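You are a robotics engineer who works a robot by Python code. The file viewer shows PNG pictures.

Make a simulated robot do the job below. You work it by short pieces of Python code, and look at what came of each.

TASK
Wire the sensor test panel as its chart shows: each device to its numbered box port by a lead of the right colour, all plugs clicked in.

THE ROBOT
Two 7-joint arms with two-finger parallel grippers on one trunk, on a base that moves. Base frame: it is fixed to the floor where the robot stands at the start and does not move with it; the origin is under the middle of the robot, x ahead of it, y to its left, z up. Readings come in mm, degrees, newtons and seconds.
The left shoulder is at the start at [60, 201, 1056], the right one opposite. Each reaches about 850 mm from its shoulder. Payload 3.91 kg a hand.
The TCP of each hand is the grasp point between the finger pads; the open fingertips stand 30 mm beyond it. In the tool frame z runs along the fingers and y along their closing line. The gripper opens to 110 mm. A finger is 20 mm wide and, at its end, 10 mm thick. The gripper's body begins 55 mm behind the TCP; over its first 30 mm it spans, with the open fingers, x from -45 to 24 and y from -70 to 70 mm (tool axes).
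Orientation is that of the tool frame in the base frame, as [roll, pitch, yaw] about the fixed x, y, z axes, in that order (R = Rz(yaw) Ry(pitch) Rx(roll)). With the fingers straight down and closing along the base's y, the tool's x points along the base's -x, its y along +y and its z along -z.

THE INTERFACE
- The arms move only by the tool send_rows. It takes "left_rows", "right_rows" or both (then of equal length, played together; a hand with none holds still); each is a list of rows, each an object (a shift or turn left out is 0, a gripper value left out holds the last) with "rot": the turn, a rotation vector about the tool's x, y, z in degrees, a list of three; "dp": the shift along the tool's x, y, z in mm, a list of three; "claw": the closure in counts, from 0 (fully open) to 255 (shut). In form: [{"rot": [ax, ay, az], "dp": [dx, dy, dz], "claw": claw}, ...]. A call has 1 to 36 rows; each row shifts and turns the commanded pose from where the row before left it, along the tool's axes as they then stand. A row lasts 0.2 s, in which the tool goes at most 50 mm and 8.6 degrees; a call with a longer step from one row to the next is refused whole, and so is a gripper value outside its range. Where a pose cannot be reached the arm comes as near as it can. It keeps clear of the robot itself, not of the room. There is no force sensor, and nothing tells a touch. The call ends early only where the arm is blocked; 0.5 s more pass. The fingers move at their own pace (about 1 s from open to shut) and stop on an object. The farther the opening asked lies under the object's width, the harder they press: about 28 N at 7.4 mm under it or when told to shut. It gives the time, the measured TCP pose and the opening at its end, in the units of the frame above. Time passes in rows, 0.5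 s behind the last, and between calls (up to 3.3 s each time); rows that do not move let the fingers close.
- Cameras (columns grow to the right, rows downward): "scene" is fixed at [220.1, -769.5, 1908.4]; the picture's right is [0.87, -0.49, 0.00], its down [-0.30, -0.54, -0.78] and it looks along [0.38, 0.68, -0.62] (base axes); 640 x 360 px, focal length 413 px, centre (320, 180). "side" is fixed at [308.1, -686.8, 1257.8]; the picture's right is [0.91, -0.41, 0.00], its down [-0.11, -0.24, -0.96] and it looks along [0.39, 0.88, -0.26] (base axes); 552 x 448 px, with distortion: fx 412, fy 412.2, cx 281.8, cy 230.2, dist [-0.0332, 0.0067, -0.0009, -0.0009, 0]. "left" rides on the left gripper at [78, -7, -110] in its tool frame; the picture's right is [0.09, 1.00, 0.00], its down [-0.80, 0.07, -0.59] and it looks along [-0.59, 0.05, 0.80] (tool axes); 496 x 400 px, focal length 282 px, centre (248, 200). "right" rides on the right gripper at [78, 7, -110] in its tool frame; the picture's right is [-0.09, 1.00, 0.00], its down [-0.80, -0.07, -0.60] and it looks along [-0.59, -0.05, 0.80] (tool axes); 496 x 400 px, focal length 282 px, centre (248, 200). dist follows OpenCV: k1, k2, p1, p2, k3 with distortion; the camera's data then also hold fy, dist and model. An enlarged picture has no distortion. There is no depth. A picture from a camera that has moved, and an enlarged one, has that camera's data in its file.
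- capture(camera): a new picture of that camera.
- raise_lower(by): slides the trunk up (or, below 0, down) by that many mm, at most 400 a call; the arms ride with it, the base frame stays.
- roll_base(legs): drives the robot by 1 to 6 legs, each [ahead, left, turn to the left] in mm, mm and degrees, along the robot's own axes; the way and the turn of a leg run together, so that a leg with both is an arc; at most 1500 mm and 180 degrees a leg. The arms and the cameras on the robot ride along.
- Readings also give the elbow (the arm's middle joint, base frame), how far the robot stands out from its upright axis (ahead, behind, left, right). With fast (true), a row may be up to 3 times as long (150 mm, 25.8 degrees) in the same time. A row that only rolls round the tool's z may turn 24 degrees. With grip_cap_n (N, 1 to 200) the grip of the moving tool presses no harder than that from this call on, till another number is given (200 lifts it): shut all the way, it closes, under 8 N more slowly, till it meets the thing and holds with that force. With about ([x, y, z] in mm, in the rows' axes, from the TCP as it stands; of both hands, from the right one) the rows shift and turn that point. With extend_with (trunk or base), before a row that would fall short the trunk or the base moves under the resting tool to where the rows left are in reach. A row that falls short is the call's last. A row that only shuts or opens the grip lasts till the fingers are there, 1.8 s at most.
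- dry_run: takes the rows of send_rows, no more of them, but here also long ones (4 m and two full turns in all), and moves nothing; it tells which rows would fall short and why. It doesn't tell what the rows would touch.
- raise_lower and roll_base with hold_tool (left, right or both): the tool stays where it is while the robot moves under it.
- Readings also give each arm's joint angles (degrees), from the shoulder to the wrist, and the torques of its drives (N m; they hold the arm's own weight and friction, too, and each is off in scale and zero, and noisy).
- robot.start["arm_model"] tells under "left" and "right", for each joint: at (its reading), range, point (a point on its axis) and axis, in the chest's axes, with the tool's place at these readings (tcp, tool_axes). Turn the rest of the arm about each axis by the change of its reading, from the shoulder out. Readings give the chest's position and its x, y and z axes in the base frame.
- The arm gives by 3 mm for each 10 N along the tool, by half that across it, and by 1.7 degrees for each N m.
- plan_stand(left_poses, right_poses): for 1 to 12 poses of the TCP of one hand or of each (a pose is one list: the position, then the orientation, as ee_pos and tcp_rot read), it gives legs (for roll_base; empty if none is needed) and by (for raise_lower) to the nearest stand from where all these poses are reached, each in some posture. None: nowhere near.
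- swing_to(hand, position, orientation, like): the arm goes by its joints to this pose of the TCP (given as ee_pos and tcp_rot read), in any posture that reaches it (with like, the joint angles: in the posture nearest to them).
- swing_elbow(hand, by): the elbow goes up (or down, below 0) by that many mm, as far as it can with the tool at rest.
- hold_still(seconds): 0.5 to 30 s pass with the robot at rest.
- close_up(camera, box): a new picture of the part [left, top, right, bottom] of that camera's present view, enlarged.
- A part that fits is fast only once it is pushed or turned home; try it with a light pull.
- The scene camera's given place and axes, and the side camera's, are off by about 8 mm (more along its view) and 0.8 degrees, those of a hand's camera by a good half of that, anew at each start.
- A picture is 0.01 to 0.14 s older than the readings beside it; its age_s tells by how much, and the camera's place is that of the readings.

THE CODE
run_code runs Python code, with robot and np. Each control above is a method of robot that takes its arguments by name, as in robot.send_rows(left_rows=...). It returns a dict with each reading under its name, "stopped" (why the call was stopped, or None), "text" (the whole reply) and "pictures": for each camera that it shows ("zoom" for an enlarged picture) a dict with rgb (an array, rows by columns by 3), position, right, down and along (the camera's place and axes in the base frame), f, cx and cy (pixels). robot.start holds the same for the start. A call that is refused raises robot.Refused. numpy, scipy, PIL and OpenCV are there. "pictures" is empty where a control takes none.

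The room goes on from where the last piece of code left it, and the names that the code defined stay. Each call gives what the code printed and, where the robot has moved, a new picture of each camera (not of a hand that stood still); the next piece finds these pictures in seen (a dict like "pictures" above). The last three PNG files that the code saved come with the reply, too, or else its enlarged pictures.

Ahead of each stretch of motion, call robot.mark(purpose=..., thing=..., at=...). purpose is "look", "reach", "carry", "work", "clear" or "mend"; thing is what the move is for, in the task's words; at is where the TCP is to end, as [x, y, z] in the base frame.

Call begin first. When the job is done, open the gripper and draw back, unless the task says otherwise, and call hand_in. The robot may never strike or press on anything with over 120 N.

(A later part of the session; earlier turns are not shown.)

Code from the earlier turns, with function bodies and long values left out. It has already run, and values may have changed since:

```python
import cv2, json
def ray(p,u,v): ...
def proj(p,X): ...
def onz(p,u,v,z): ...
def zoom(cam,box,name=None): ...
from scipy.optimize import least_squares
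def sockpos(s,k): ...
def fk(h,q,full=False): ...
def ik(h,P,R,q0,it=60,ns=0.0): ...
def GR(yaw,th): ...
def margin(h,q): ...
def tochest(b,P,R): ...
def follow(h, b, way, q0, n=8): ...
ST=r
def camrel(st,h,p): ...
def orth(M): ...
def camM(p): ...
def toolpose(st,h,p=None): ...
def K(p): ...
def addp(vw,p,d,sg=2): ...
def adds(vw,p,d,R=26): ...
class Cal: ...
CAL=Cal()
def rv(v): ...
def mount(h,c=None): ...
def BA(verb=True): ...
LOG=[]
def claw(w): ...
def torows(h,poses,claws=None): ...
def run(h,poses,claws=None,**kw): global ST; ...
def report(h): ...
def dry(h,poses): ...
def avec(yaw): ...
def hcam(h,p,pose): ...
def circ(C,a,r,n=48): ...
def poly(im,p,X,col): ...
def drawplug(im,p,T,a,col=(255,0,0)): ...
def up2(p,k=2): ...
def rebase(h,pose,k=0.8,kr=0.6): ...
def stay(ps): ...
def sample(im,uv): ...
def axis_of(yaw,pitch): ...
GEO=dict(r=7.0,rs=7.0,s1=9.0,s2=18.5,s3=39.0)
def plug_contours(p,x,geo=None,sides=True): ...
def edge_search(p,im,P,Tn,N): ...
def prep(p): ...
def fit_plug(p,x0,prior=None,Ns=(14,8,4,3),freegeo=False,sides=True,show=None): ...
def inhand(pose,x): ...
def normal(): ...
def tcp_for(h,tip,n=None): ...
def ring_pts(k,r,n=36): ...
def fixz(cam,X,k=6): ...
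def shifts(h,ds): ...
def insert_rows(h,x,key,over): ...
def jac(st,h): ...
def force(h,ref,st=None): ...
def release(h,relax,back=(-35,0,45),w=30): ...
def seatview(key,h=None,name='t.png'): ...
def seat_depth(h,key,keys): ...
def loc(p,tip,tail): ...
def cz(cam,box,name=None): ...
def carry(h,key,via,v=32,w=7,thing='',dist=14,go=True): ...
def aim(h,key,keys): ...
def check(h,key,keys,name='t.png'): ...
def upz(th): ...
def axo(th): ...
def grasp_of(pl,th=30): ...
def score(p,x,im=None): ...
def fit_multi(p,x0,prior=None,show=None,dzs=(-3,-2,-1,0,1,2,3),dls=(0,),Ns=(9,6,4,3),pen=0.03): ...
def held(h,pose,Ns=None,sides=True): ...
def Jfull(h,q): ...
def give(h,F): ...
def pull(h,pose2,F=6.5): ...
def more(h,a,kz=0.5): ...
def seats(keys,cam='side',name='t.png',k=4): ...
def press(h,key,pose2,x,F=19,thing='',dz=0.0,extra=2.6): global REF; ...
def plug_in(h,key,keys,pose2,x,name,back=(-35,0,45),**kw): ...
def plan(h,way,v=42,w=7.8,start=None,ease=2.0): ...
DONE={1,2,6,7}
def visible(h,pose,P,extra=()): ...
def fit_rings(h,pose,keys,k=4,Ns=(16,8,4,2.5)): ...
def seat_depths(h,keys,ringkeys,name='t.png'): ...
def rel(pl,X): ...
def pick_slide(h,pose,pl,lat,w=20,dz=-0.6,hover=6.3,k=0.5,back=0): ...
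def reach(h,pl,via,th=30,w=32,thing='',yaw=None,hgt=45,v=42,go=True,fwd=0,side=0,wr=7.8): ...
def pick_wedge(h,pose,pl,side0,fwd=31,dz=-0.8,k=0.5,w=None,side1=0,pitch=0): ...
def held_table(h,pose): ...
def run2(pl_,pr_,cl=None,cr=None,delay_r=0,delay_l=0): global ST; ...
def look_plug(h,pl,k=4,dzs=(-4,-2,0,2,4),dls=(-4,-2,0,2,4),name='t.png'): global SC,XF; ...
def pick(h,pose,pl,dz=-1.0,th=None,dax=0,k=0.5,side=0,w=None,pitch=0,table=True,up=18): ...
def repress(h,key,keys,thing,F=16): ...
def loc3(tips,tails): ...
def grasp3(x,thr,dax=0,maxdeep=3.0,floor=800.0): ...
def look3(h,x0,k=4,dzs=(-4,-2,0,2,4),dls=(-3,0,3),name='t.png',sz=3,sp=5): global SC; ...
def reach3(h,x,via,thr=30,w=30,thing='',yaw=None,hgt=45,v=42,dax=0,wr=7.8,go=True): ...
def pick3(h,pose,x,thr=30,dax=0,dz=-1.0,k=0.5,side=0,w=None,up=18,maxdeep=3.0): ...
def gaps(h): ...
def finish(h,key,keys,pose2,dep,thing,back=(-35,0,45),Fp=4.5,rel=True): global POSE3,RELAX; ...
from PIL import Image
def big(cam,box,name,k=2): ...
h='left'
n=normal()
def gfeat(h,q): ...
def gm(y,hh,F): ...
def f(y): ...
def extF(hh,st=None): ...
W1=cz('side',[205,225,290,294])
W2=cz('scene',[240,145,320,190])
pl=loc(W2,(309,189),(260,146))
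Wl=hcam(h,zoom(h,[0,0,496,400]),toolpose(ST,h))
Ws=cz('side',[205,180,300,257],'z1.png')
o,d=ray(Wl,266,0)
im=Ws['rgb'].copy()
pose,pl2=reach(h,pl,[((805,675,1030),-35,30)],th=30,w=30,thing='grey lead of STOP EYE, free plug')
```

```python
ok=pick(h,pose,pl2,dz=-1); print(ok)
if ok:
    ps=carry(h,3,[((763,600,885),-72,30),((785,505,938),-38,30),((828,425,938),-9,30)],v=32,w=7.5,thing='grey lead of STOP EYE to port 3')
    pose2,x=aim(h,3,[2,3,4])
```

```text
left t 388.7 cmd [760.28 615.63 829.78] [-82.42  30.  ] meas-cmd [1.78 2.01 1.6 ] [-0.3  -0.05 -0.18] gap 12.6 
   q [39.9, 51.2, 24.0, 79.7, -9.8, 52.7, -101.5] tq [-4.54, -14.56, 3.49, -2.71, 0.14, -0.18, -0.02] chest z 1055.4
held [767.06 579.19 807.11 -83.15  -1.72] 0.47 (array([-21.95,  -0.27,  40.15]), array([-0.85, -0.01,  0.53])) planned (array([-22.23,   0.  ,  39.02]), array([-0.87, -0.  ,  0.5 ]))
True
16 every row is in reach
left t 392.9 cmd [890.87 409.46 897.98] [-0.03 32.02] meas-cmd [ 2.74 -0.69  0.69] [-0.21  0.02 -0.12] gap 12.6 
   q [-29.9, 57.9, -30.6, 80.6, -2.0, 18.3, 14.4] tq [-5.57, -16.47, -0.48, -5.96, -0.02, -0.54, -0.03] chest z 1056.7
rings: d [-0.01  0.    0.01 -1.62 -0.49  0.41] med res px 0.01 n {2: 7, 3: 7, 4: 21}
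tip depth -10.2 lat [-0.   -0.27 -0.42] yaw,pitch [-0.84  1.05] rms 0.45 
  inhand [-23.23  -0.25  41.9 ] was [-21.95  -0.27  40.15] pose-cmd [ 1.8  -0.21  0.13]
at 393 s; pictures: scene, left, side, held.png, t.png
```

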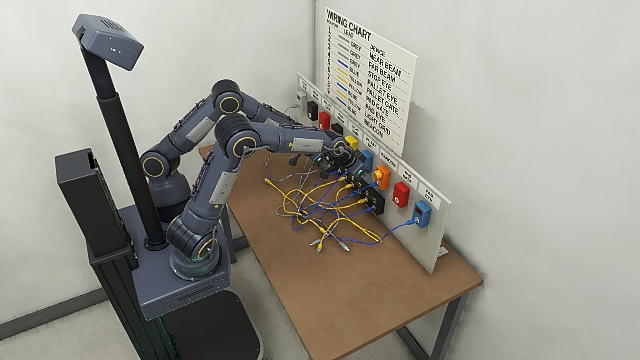

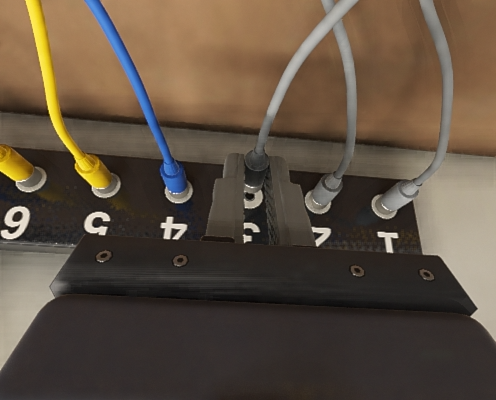

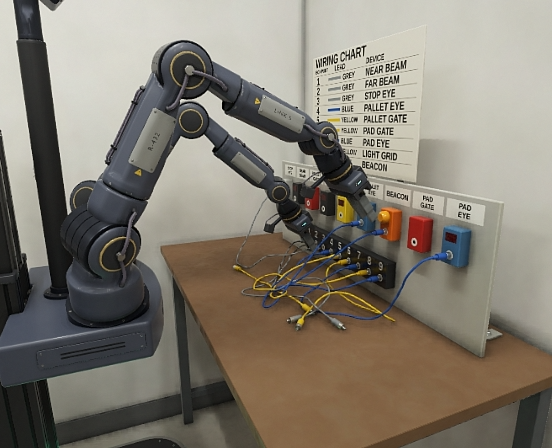

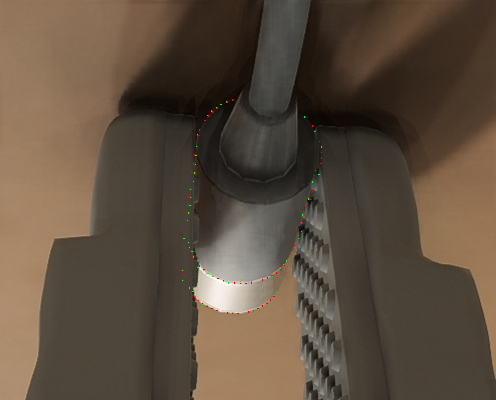

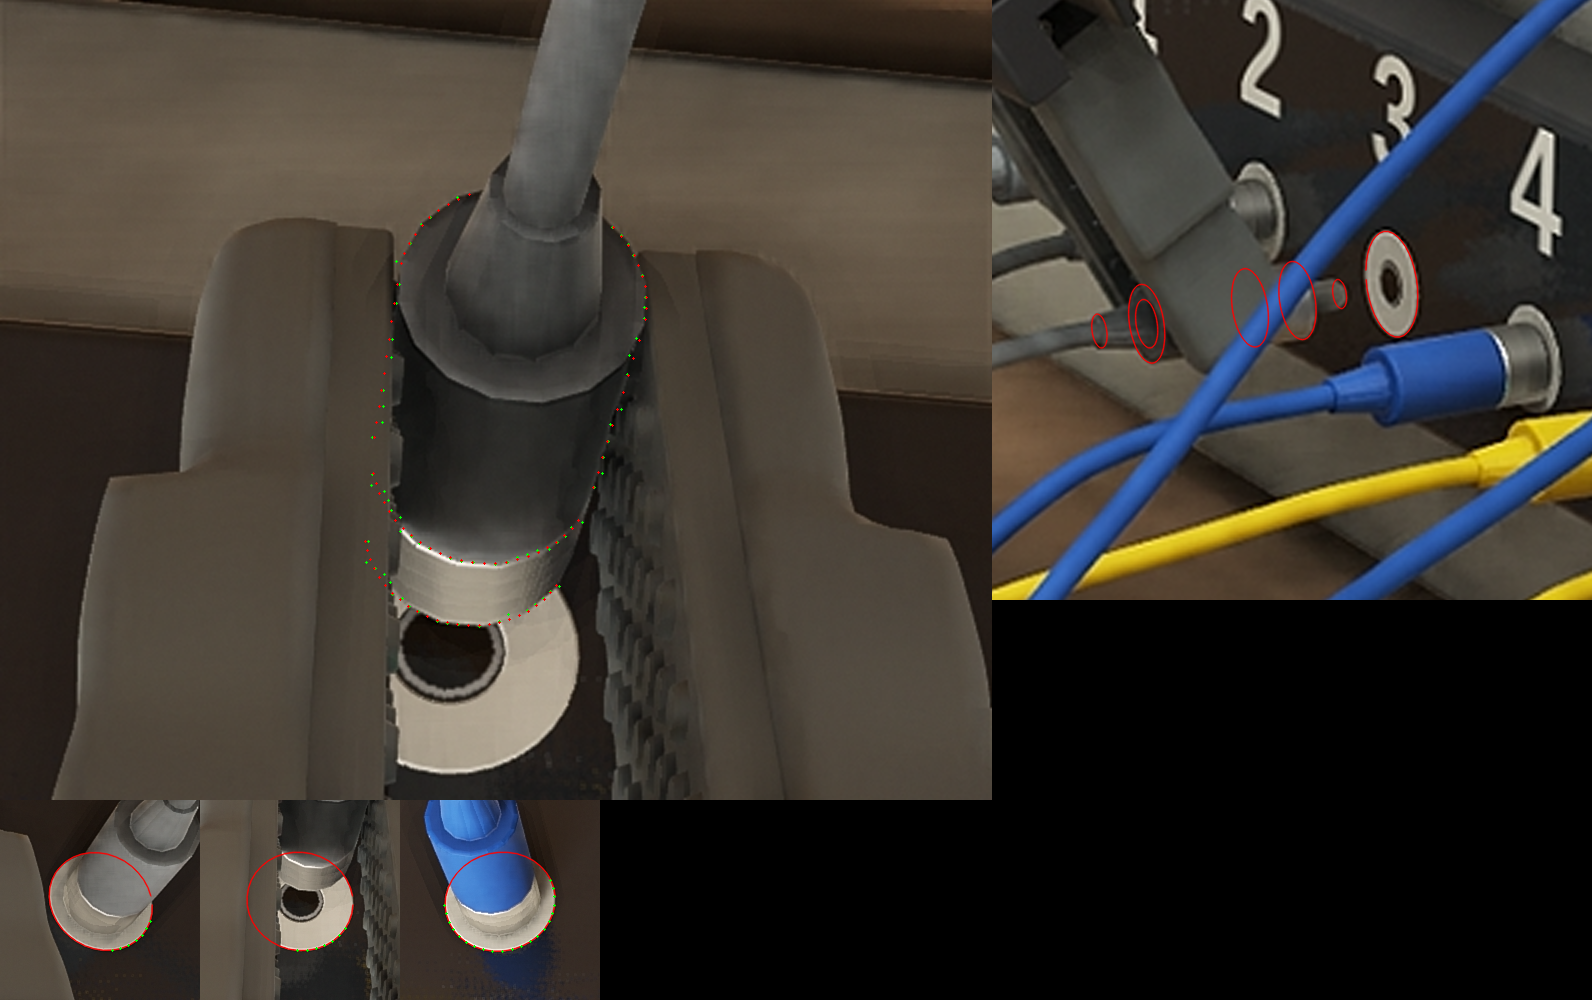

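```python
ok,pose2,dep=plug_in(h,3,[2,3,4],pose2,x,'grey plug in port 3',extra=2.2); print(ok,dep)
if ok: DONE.add(3)
```

```text
give [ 6.63 -1.35  5.22]
left t 395.1 cmd [920.41 407.88 904.01] [-0.03 32.02] meas-cmd [-6.51  1.93 -3.83] [0.08 1.5  0.18] gap 12.5 
   q [-27.6, 60.1, -29.4, 73.5, -1.8, 24.0, 13.7] tq [-8.64, -21.15, -1.15, -12.88, -0.08, -3.56, 0.02] chest z 1055.5
rings: d [-0.06  0.    0.02 -1.54 -1.24  0.41] med res px 0.04 n {2: 23, 3: 5, 4: 22}
depth if centred 8.8 | raw 8.88 lat [ 0.    0.1  -0.04] yaw,pitch [-0.11 -1.99] rms 0.39 
  inhand [-22.66   0.01  42.5 ] was [-23.23  -0.25  41.9 ] pose-cmd [-7.85  1.07 -3.86] force (array([11.14, -2.3 ,  6.23]), 16.2)
left t 396.1 cmd [909.97 409.32 898.17] [-0.03 32.02] meas-cmd [3.64 0.18 1.3 ] [-0.18 -0.4   0.04] gap 12.5 
   q [-28.2, 59.5, -29.9, 76.1, -1.9, 20.2, 14.0] tq [-6.53, -16.85, -0.03, -3.63, 0.08, 0.49, -0.02] chest z 1055.9
rings: d [-0.03  0.    0.01 -1.94 -0.96  0.5 ] med res px 0.21 n {2: 23, 3: 5, 4: 21}
depth if centred 8.83 | raw 9.01 lat [ 0.    0.07 -0.08] yaw,pitch [-0.3   0.12] rms 0.33 
  inhand [-22.78  -0.02  42.5 ] was [-23.23  -0.25  41.9 ] pose-cmd [ 1.82 -0.19  0.73] force (array([-7.3 ,  0.06,  2.22]), -5.6)
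left t 397.8 cmd [876.66 409.1  944.15] [-0.03 32.02] meas-cmd [-0.97  0.81  1.  ] [-0.    0.06 -0.06] gap 30.6 
   q [-34.2, 51.2, -32.8, 84.5, -3.2, 21.9, 15.0] tq [-5.61, -14.47, -0.7, -6.24, 0.01, -0.49, 0.0] chest z 1055.1
rings: d [-0.    0.    0.01 -2.03 -1.04  0.12] med res px 0.02 n {2: 12, 3: 26, 4: 23}
socket 3 depth 8.32 yaw,pitch [-0.21 -1.1 ] rms 0.3
True 8.802405586921518
at 398 s; pictures: scene, left, side, t1.png, t2.png, t3.png
```

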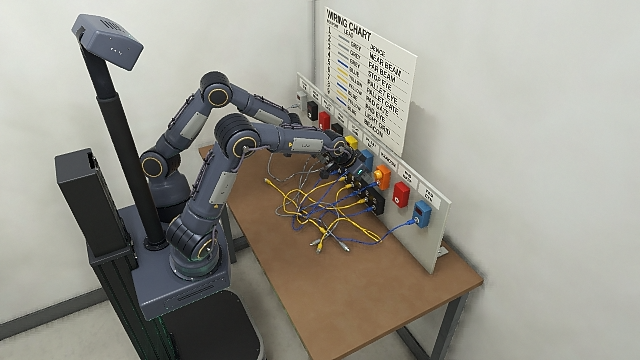

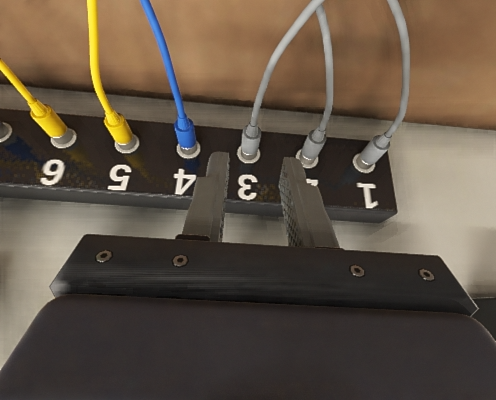

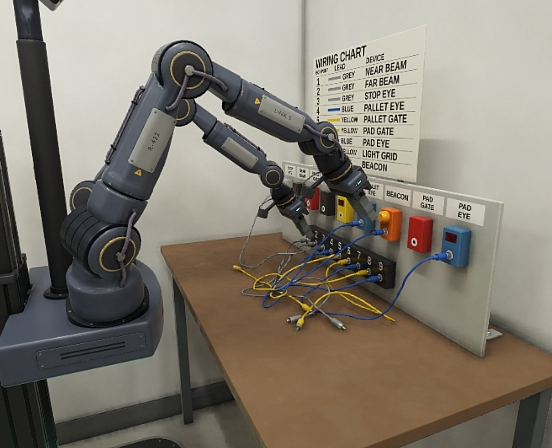

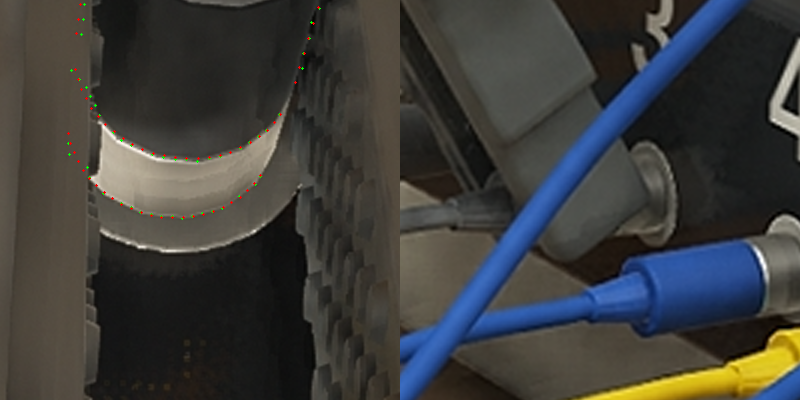

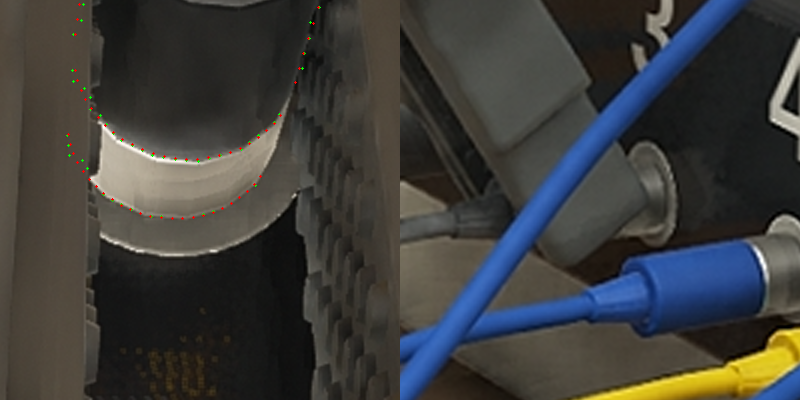

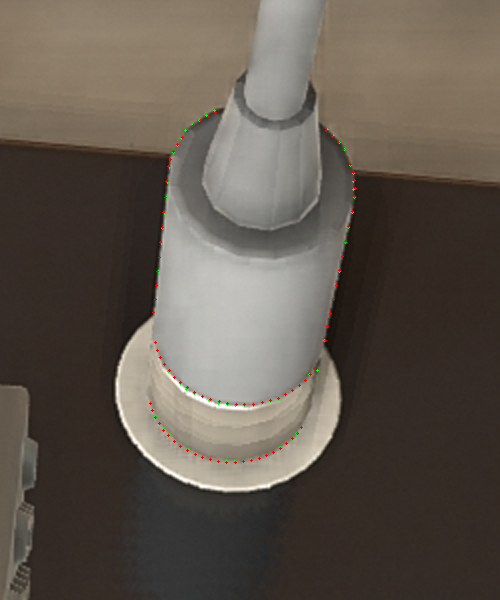

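```python
def mosaic(cam,box,nx,ny,name=None,scale=1):
    l,t,r,b=box; w=(r-l)/nx; hh=(b-t)/ny; rows=[]
    for j in range(ny):
        rows.append(np.hstack([zoom(cam,[round(l+i*w),round(t+j*hh),round(l+(i+1)*w),round(t+(j+1)*hh)])['rgb'] for i in range(nx)]))
    return np.vstack(rows)
Ws=big('side',[228,240,356,344],'z1.png'); Wc=big('scene',[258,165,386,262],'z2.png')
big('side',[236,262,310,322],'z3.png')
```

```text
at 398 s; pictures: z1.png, z2.png, z3.png
```

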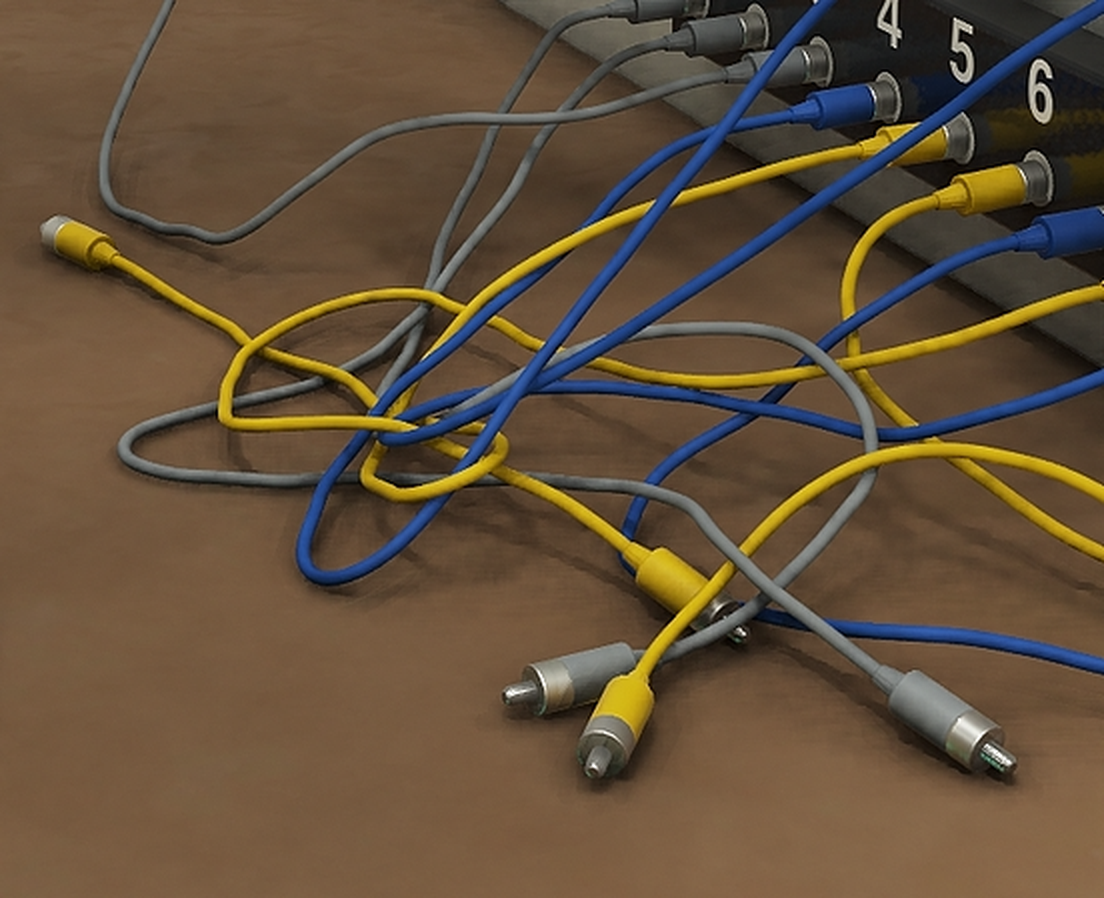

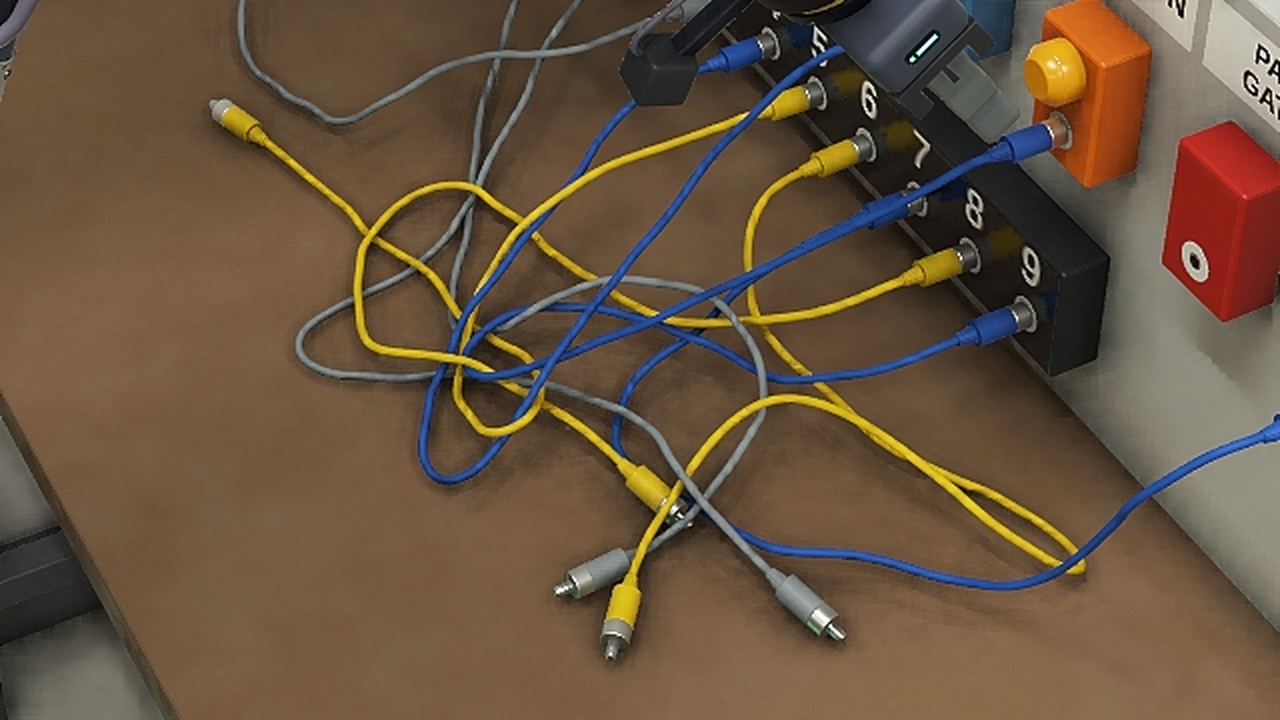

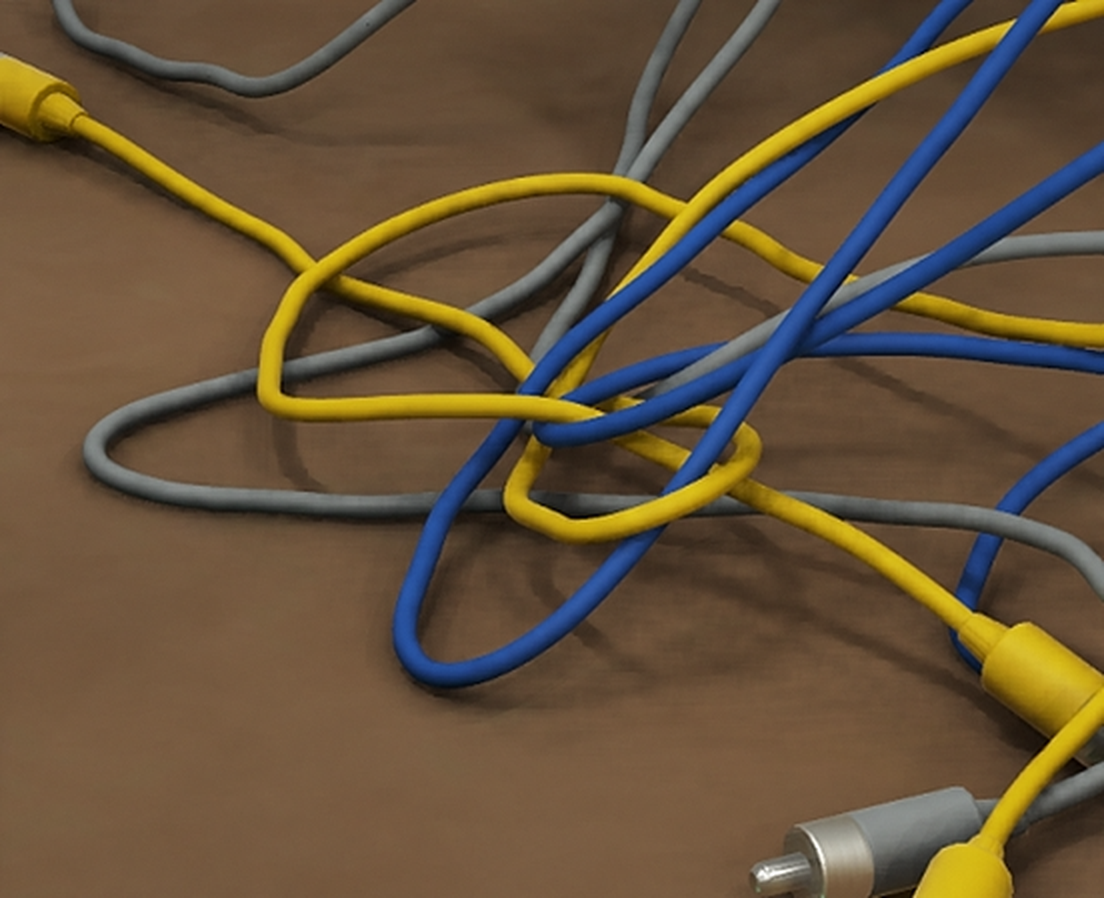

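```python
big('scene',[276,190,340,226],'z1.png'); big('scene',[296,200,392,254],'z2.png'); big('side',[282,270,362,335],'z3.png')
```

```text
at 398 s; pictures: z1.png, z2.png, z3.png
```

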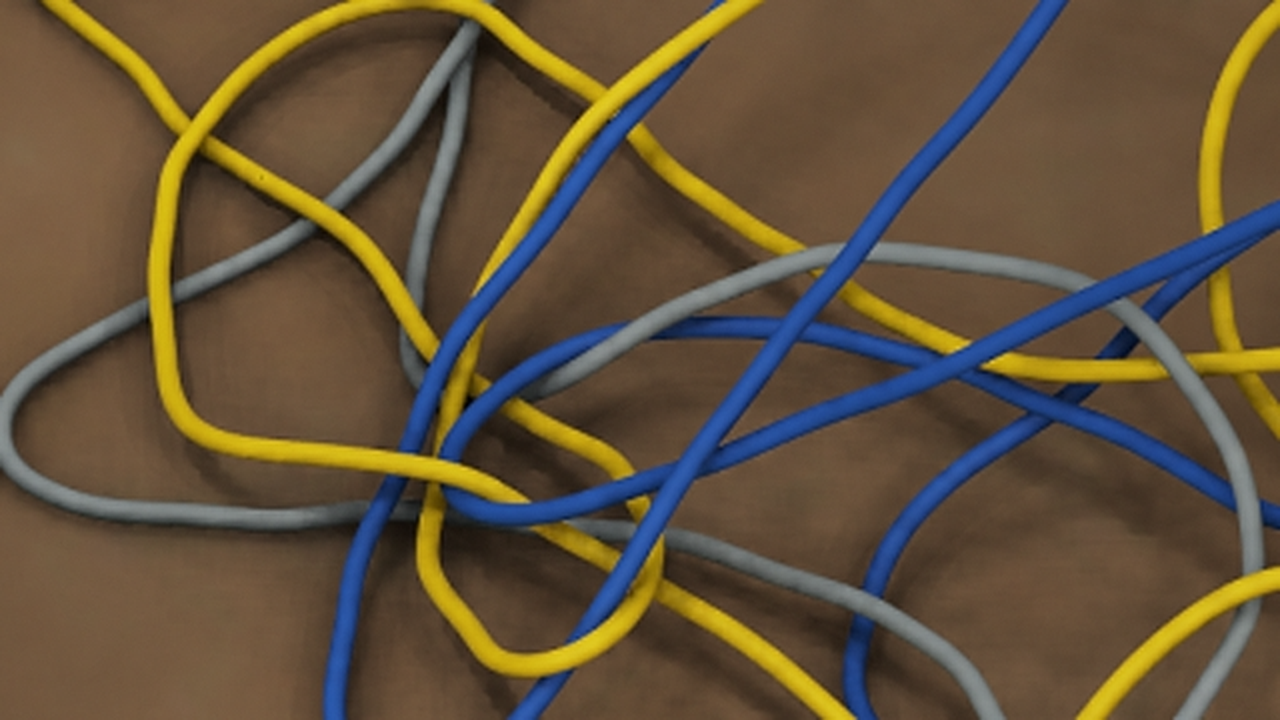

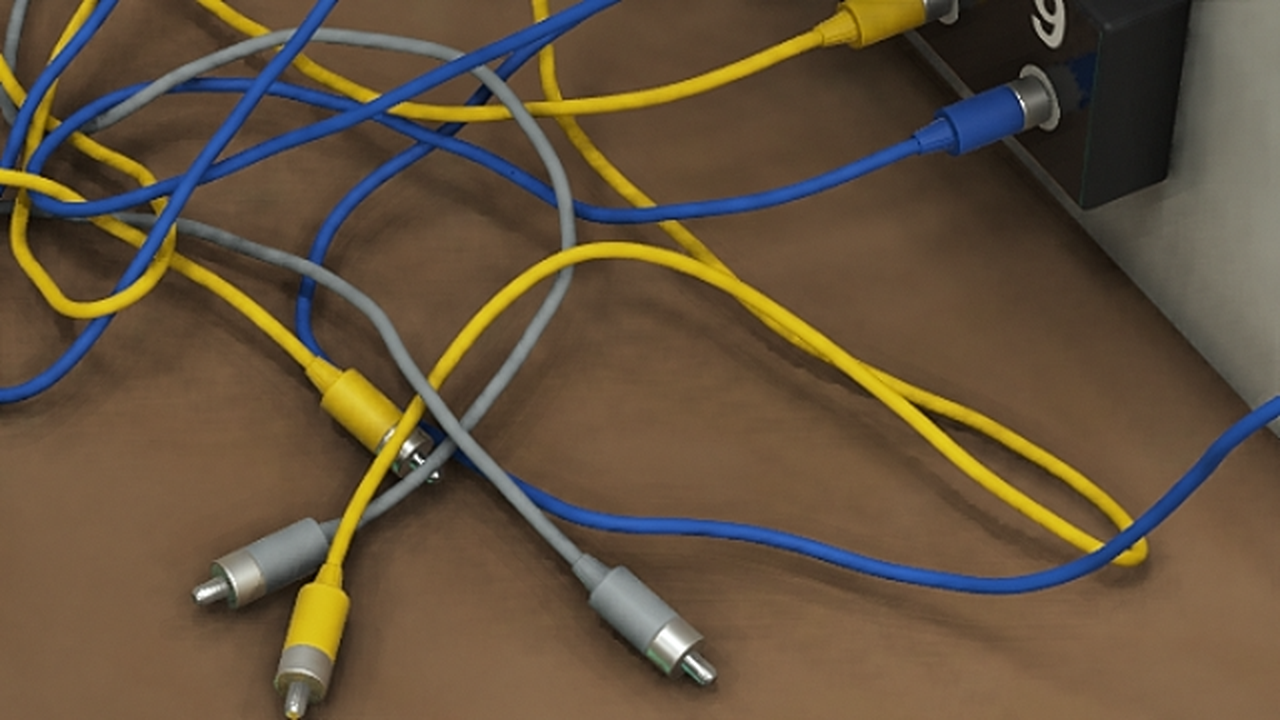

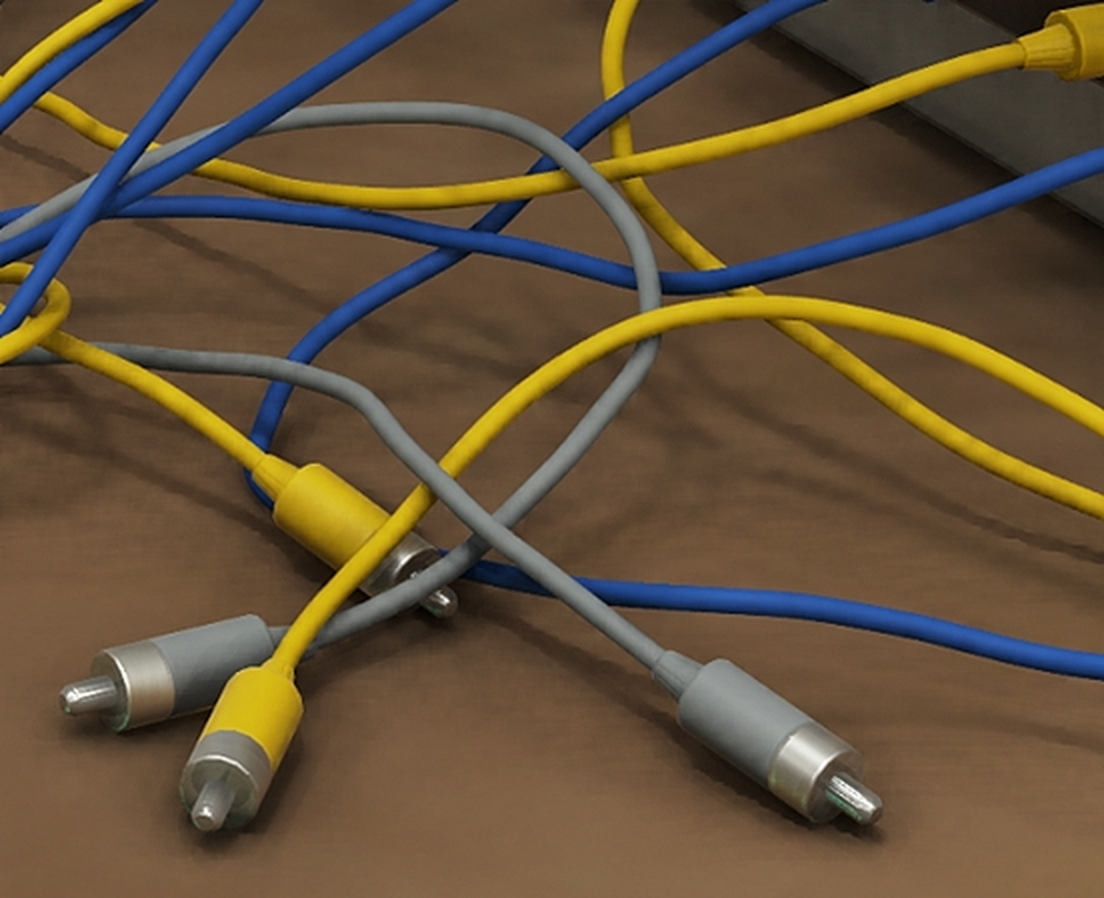

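```python
import shutil, importlib.util
print(shutil.which('gcc'), importlib.util.find_spec('numba'))
print(seat_depths('left',[1,2,4,5,6],[2,3,4,5],'t1.png'))
print(seat_depths('right',['F','G'],['F','G','H'],'t2.png'))
seats([4,5,6,7,8,9,'F','G','I','A'],name='t3.png')
```

```text
None None
rings: d [ 0.01 -0.    0.02 -1.97 -1.07  0.09] med res px 0.02 n {2: 12, 3: 23, 4: 23, 5: 23}
socket 1 depth 7.91 yaw,pitch [ 2.3 -1.1] rms 0.47
socket 2 depth 8.41 yaw,pitch [0.47 0.56] rms 0.39
socket 4 depth 8.27 yaw,pitch [-0.34  0.79] rms 0.31
socket 5 depth 8.35 yaw,pitch [-1.72 -1.48] rms 0.29
socket 6 depth 9.03 yaw,pitch [1.94 3.79] rms 0.44
{1: 7.91, 2: 8.41, 4: 8.27, 5: 8.35, 6: 9.03}
rings: d [ 0.02  0.    0.07 -1.17 -0.01 -0.26] med res px 0.24 n {'F': 23, 'G': 23, 'H': 36}
socket F depth 8.83 yaw,pitch [-0.71  2.21] rms 0.51
socket G depth 8.61 yaw,pitch [-0.95 -0.09] rms 0.3
{'F': 8.83, 'G': 8.61}
at 398 s; pictures: t2.png, t3.png
```

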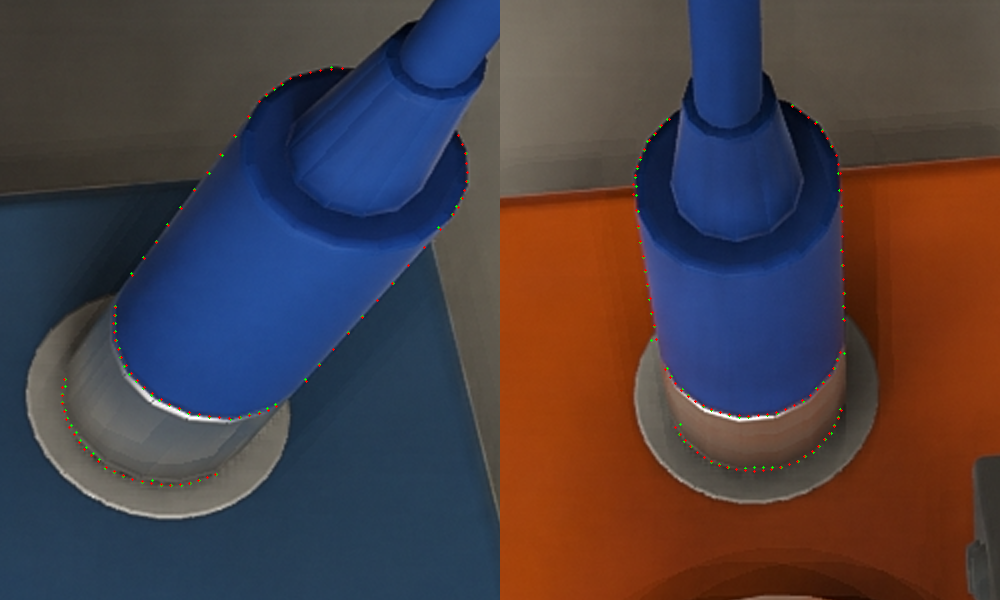

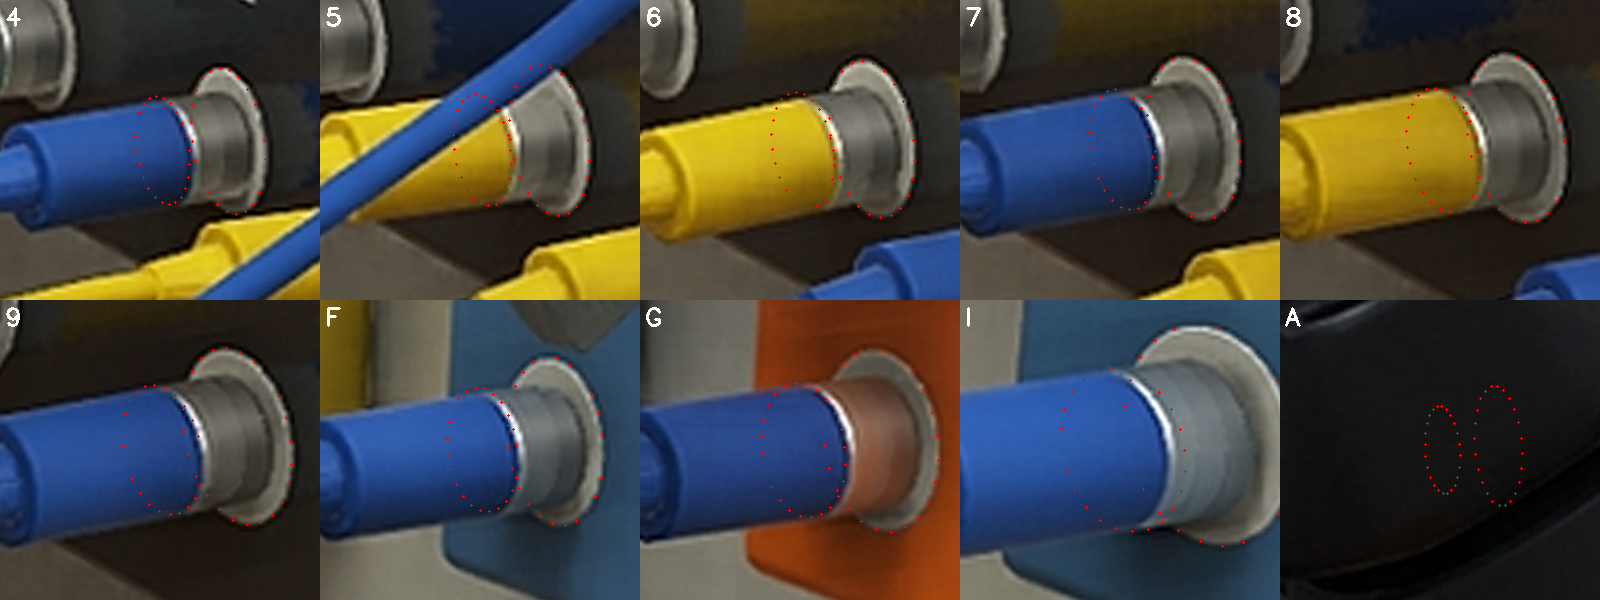

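```python
ims=[]
for key in ['I','G']:
    S=sockpos(CAL.SP,key); row=[]
    for cam in ('side','scene'):
        q=up2(fixz(cam,S),4); s=q['rgb'].copy(); u,v=proj(q,S-15*n).astype(int)
        s=np.pad(s,((300,300),(400,400),(0,0)))[v+100:v+500,u+50:u+700]; row.append(s)
    ims.append(np.hstack(row))
Image.fromarray(np.vstack(ims)).save('t.png')
```

```text
at 398 s; pictures: t.png
```

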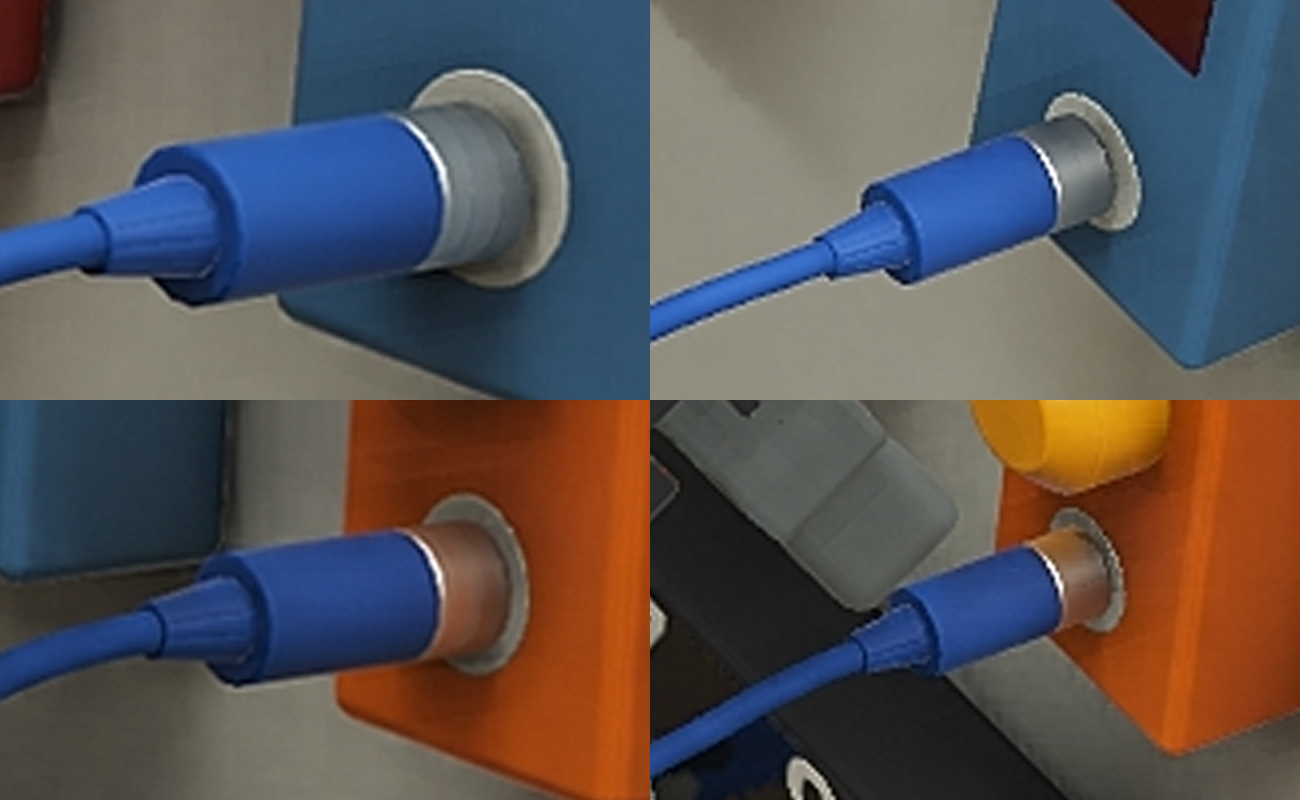

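```python
def seat2(key,cams=('side','scene'),show=False):
    S=sockpos(CAL.SP,key); n=normal(); ps_=[]
    for cam in cams:
        p=fixz(cam,S-15*n); ps_.append((p,prep(p)))
    def X(y): a=axis_of(y[1],y[2]); return np.r_[S+(y[0]-8.5)*n+8.5*a+np.array([0,y[3],y[4]]),y[1],y[2]]
    best=None
    for d0 in (6.5,7.5,8.5):
      for yw in (-4,0):
        y=np.array([d0,yw,1.,0,0])
        for N in (6,4,3,2):
            D=[]
            for p,im in ps_:
                P,Tn,I=plug_contours(p,X(y),GEO,True); E,nn,gs=edge_search(p,im,P,Tn,N); D.append((E,nn,np.clip(gs/10,0.15,1)))
            def f(y):
                return np.concatenate([((proj(p,plug_contours(p,X(y),GEO,True)[0])-E)*nn).sum(1)*wt/0.4 for (p,im),(E,nn,wt) in zip(ps_,D)]+[y[3:]/0.08])
            s=least_squares(f,y,loss='cauchy'); y=s.x
        sc=sum(score(p,X(y),im) for p,im in ps_)
        if best is None or sc>best[0]: best=(sc,y)
    y=best[1]; ims=[]
    if show:
        for p,im in ps_:
            q=up2(p,4); s=q['rgb'].copy()
            for e in proj(q,plug_contours(p,X(y),GEO,True)[0]): cv2.circle(s,(int(e[0]),int(e[1])),1,(255,0,0),-1)
            u,v=proj(q,S-15*n).astype(int); ims.append(np.pad(s,((300,300),(400,400),(0,0)))[v+150:v+450,u+150:u+650])
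    print(key,'depth %.2f yaw %.1f pitch %.1f'%tuple(y[:3]),y[3:],'score',round(best[0],1)); return np.hstack(ims) if show else y
Image.fromarray(np.vstack([seat2(k,show=True) for k in ['I','G',9]])).save('t.png')
for k in (8,7,6,4): seat2(k)
```

```text
I depth 8.38 yaw -4.1 pitch 0.6 [ 0.44 -0.54] score 37.4
G depth 8.77 yaw -13.0 pitch 5.5 [-4.64  1.86] score 38.4
9 depth 9.06 yaw 0.1 pitch -0.1 [ 0.74 -0.57] score 39.0
8 depth 9.30 yaw 0.1 pitch 0.0 [ 0.77 -0.46] score 39.9
7 depth 9.46 yaw -2.1 pitch 1.5 [-0.03 -0.08] score 37.3
6 depth 8.59 yaw 2.0 pitch 2.2 [ 0.06 -0.1 ] score 39.9
4 depth 9.23 yaw 1.4 pitch 1.4 [ 0.88 -0.36] score 39.1
at 398 s; pictures: t.png
```

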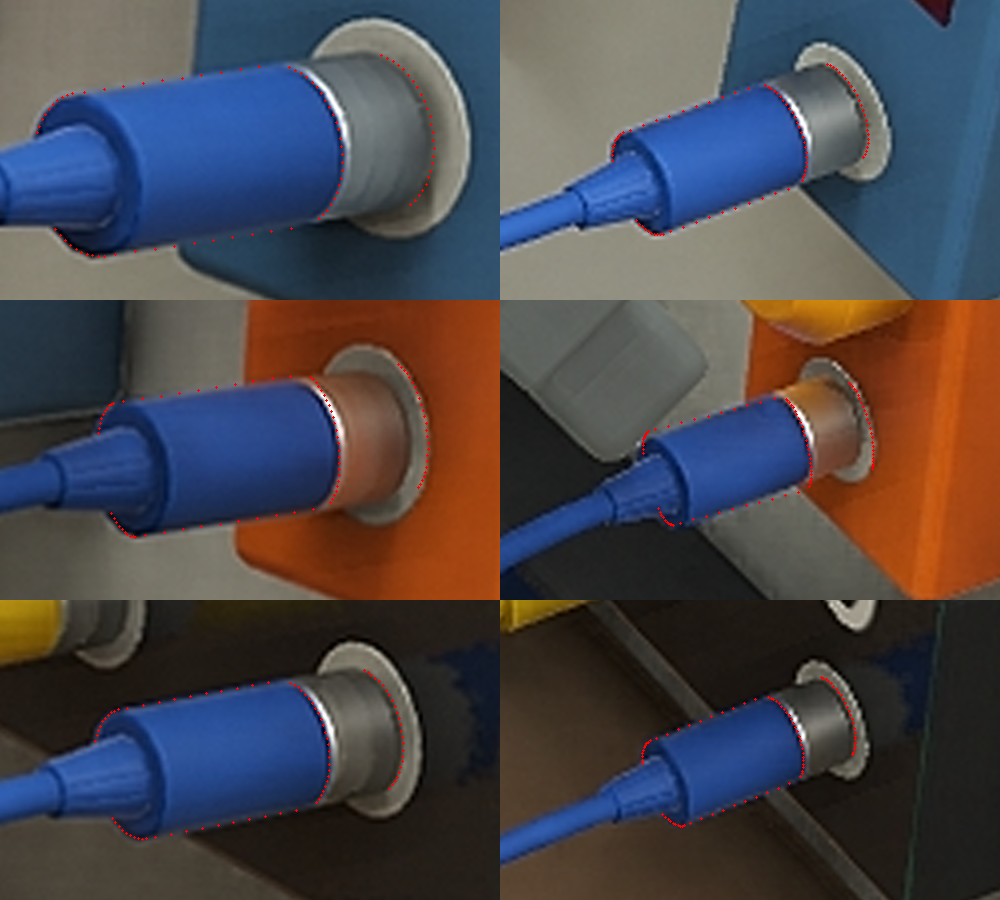

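```python
keys=list(range(1,10))+list('ABCDEFGHI')
for hh,P,R,st in LOG:
    d=[np.linalg.norm(P+[32,0,-24]-sockpos(CAL.SP,k)) for k in keys]; k=keys[int(np.argmin(d))]
    if min(d)<45: print(hh,st['t'],k,P,'F',extF(hh,st)[0],'gap',st[hh+'_finger_gap'],'meas-cmd',np.array(st[hh+'_ee_pos'])-P)
print([l[3]['t'] for l in LOG][:5])
```

```text
right 13.8 6 [891.38 259.75 901.88] F [ 0.59  0.2  -0.09] gap 12.8 meas-cmd [ 1.02 -0.15  1.02]
right 21.9 6 [915.94 259.04 902.19] F [10.94  2.24 -2.71] gap 12.8 meas-cmd [-1.44  0.66 -0.89]
right 24.9 6 [920.94 258.98 905.39] F [15.2   2.27  3.06] gap 12.9 meas-cmd [-4.14  1.12 -4.59]
right 25.7 6 [911.54 259.78 900.29] F [-4.04  3.93 -3.56] gap 12.8 meas-cmd [ 3.86 -0.08  0.31]
right 34.4 7 [890.2  209.74 897.77] F [ 0.89  0.25 -0.18] gap 12.8 meas-cmd [-0.1   2.56 -1.77]
right 36.5 7 [919.62 209.53 901.88] F [18.32 -0.09  1.78] gap 12.8 meas-cmd [-6.02 -0.33 -2.78]
right 37.2 7 [909.12 209.55 897.67] F [-1.71  1.19 -0.82] gap 12.8 meas-cmd [4.08 0.65 0.63]
right 54.4 1 [891.29 509.42 898.95] F [-0.27  0.24  0.25] gap 12.8 meas-cmd [ 3.71 -1.92  1.35]
right 60.3 1 [918.68 509.55 902.2 ] F [10.03  1.97  5.01] gap 12.8 meas-cmd [-4.78  1.05 -1.7 ]
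right 61.7 1 [922.28 509.51 904.  ] F [12.37  2.27  7.91] gap 12.8 meas-cmd [-5.08 -0.01 -3.8 ]
right 66.9 1 [911.7  509.85 897.41] F [-7.    0.17  0.37] gap 12.8 meas-cmd [3.7  0.35 1.49]
right 88.1 2 [890.66 459.45 898.42] F [-0.07  0.23  0.46] gap 12.7 meas-cmd [-0.76 -2.15  1.18]
right 94.0 2 [922.91 459.41 903.43] F [18.67  4.3   5.5 ] gap 12.7 meas-cmd [-4.51 -0.41 -3.83]
right 96.3 2 [912.06 459.51 896.96] F [-5.19  2.62 -1.57] gap 12.7 meas-cmd [3.64 0.59 0.84]
right 118.9 8 [886.98 159.96 899.  ] F [ 0.03 -0.16  0.78] gap 13.0 meas-cmd [ 0.22 -0.46 -0.6 ]
right 121.1 8 [919.44 159.94 904.45] F [14.77 -0.37  5.13] gap 13.0 meas-cmd [-6.04  0.26 -4.35]
right 123.1 8 [907.13 159.55 896.95] F [-2.93 -1.01 -2.25] gap 13.0 meas-cmd [ 5.17 -0.05  2.05]
right 147.0 9 [888.87 110.16 899.32] F [ 0.54 -0.32 -0.09] gap 12.5 meas-cmd [ 1.83  0.34 -1.02]
right 153.2 9 [921.98 109.98 905.02] F [16.7  -1.31  3.83] gap 12.5 meas-cmd [-8.28 -0.48 -4.22]
right 155.7 9 [908.94 109.83 897.53] F [-8.74  0.01 -1.89] gap 12.5 meas-cmd [ 3.96 -0.03  1.17]
right 163.4 9 [911.35 109.89 899.3 ] F [ 0.51  0.98 -0.1 ] gap 12.3 meas-cmd [ 2.05  0.81 -0.  ]
right 167.8 9 [920.13 109.78 903.84] F [15.28  0.36  4.32] gap 12.2 meas-cmd [-5.63  0.32 -2.64]
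right 173.2 9 [909.22 110.02 898.46] F [-4.65  1.01 -0.57] gap 12.2 meas-cmd [ 2.98 -0.12  0.64]
right 190.7 3 [891.49 409.73 899.16] F [-0.42 -0.04  1.06] gap 12.6 meas-cmd [ 2.31  3.57 -2.46]
right 195.4 3 [923.7  410.86 903.45] F [21.41  0.05  5.98] gap 12.6 meas-cmd [-6.5  -1.66 -3.55]
right 197.1 3 [912.37 409.64 898.06] F [-6.52 -4.22  3.59] gap 12.6 meas-cmd [ 3.53 -0.14  0.14]
right 218.4 4 [892.9  359.53 897.76] F [-0.5  -0.12  0.81] gap 12.9 meas-cmd [ 1.    1.17 -0.96]
right 224.4 4 [922.46 360.86 902.76] F [16.11  0.76  5.89] gap 12.9 meas-cmd [-4.76 -0.76 -3.56]
right 226.1 4 [912.19 359.41 896.81] F [-5.17 -2.38  2.01] gap 12.9 meas-cmd [3.31 1.29 0.99]
right 254.1 I [ 885.53 -109.37 1024.91] F [ 0.32 -0.67  0.36] gap 12.7 meas-cmd [1.67 0.17 1.19]
right 256.2 I [ 915.81 -110.51 1029.29] F [15.24 -4.57  5.91] gap 12.7 meas-cmd [-4.91  0.71 -2.99]
right 258.1 I [ 906.14 -109.66 1022.75] F [-0.58 -0.33 -2.77] gap 12.7 meas-cmd [ 3.56 -0.54  0.55]
left 300.5 5 [892.41 309.36 900.11] F [-0.04 -0.11  0.31] gap 12.6 meas-cmd [-1.91 -1.96  0.19]
left 302.6 5 [921.84 307.24 903.91] F [14.66  0.7   2.99] gap 12.6 meas-cmd [-3.44  2.96 -4.61]
left 303.5 5 [914.25 309.44 898.42] F [ 1.3   5.38 -1.17] gap 12.6 meas-cmd [3.65 1.26 0.18]
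right 324.6 F [ 891.18  204.99 1022.7 ] F [ 0.47  0.47 -0.1 ] gap 12.7 meas-cmd [ 2.72 -3.19  0.5 ]
right 327.8 F [ 920.97  205.91 1028.06] F [19.35  1.27  2.82] gap 12.6 meas-cmd [-6.17 -0.11 -3.66]
right 329.6 F [ 910.5   204.82 1021.43] F [-4.43  1.63 -4.32] gap 12.6 meas-cmd [3.3  0.58 1.87]
right 330.5 F [ 918.86  205.35 1026.52] F [11.02  2.11 -0.4 ] gap 12.6 meas-cmd [-5.56 -0.15 -3.02]
right 346.1 G [ 886.01  100.28 1019.24] F [-0.14 -0.32  0.78] gap 13.1 meas-cmd [-0.61  2.02 -0.74]
right 348.5 G [ 916.53  101.53 1024.49] F [15.31 -1.58  6.2 ] gap 13.1 meas-cmd [-5.03 -2.53 -4.29]
right 349.4 G [ 907.59  100.11 1017.97] F [-1.66 -2.99 -0.52] gap 13.1 meas-cmd [ 3.41  0.19 -0.77]
left 357.2 3 [914.33 408.94 898.18] F [-0.2  -0.46  0.39] gap 12.8 meas-cmd [ 0.77  1.56 -0.28]
left 359.0 3 [889.1  409.43 897.47] F [ 0.38  0.01 -0.14] gap 12.8 meas-cmd [ 2.    1.87 -2.57]
left 378.6 A [ 893.68  729.05 1023.46] F [ 0.55  0.36 -0.41] gap 12.8 meas-cmd [ 0.72 -0.25 -0.66]
left 380.9 A [ 925.69  728.6  1028.16] F [23.59  2.2   4.72] gap 12.8 meas-cmd [-5.39  1.6  -4.36]
left 381.9 A [ 916.01  729.02 1021.78] F [-0.4  -1.31 -0.22] gap 12.8 meas-cmd [ 3.69  1.48 -0.48]
left 392.9 3 [890.87 409.46 897.98] F [-0.52  0.02  0.86] gap 12.6 meas-cmd [ 3.43 -0.26  0.22]
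left 395.1 3 [920.41 407.88 904.01] F [11.9  -2.32  5.28] gap 12.5 meas-cmd [-5.71  1.72 -4.31]
left 396.1 3 [909.97 409.32 898.17] F [-7.06  0.07  1.86] gap 12.5 meas-cmd [4.33 0.08 1.03]
[7.1, 9.3, 13.8, 21.9, 24.9]
at 398 s; pictures: none, as the robot has not moved
```

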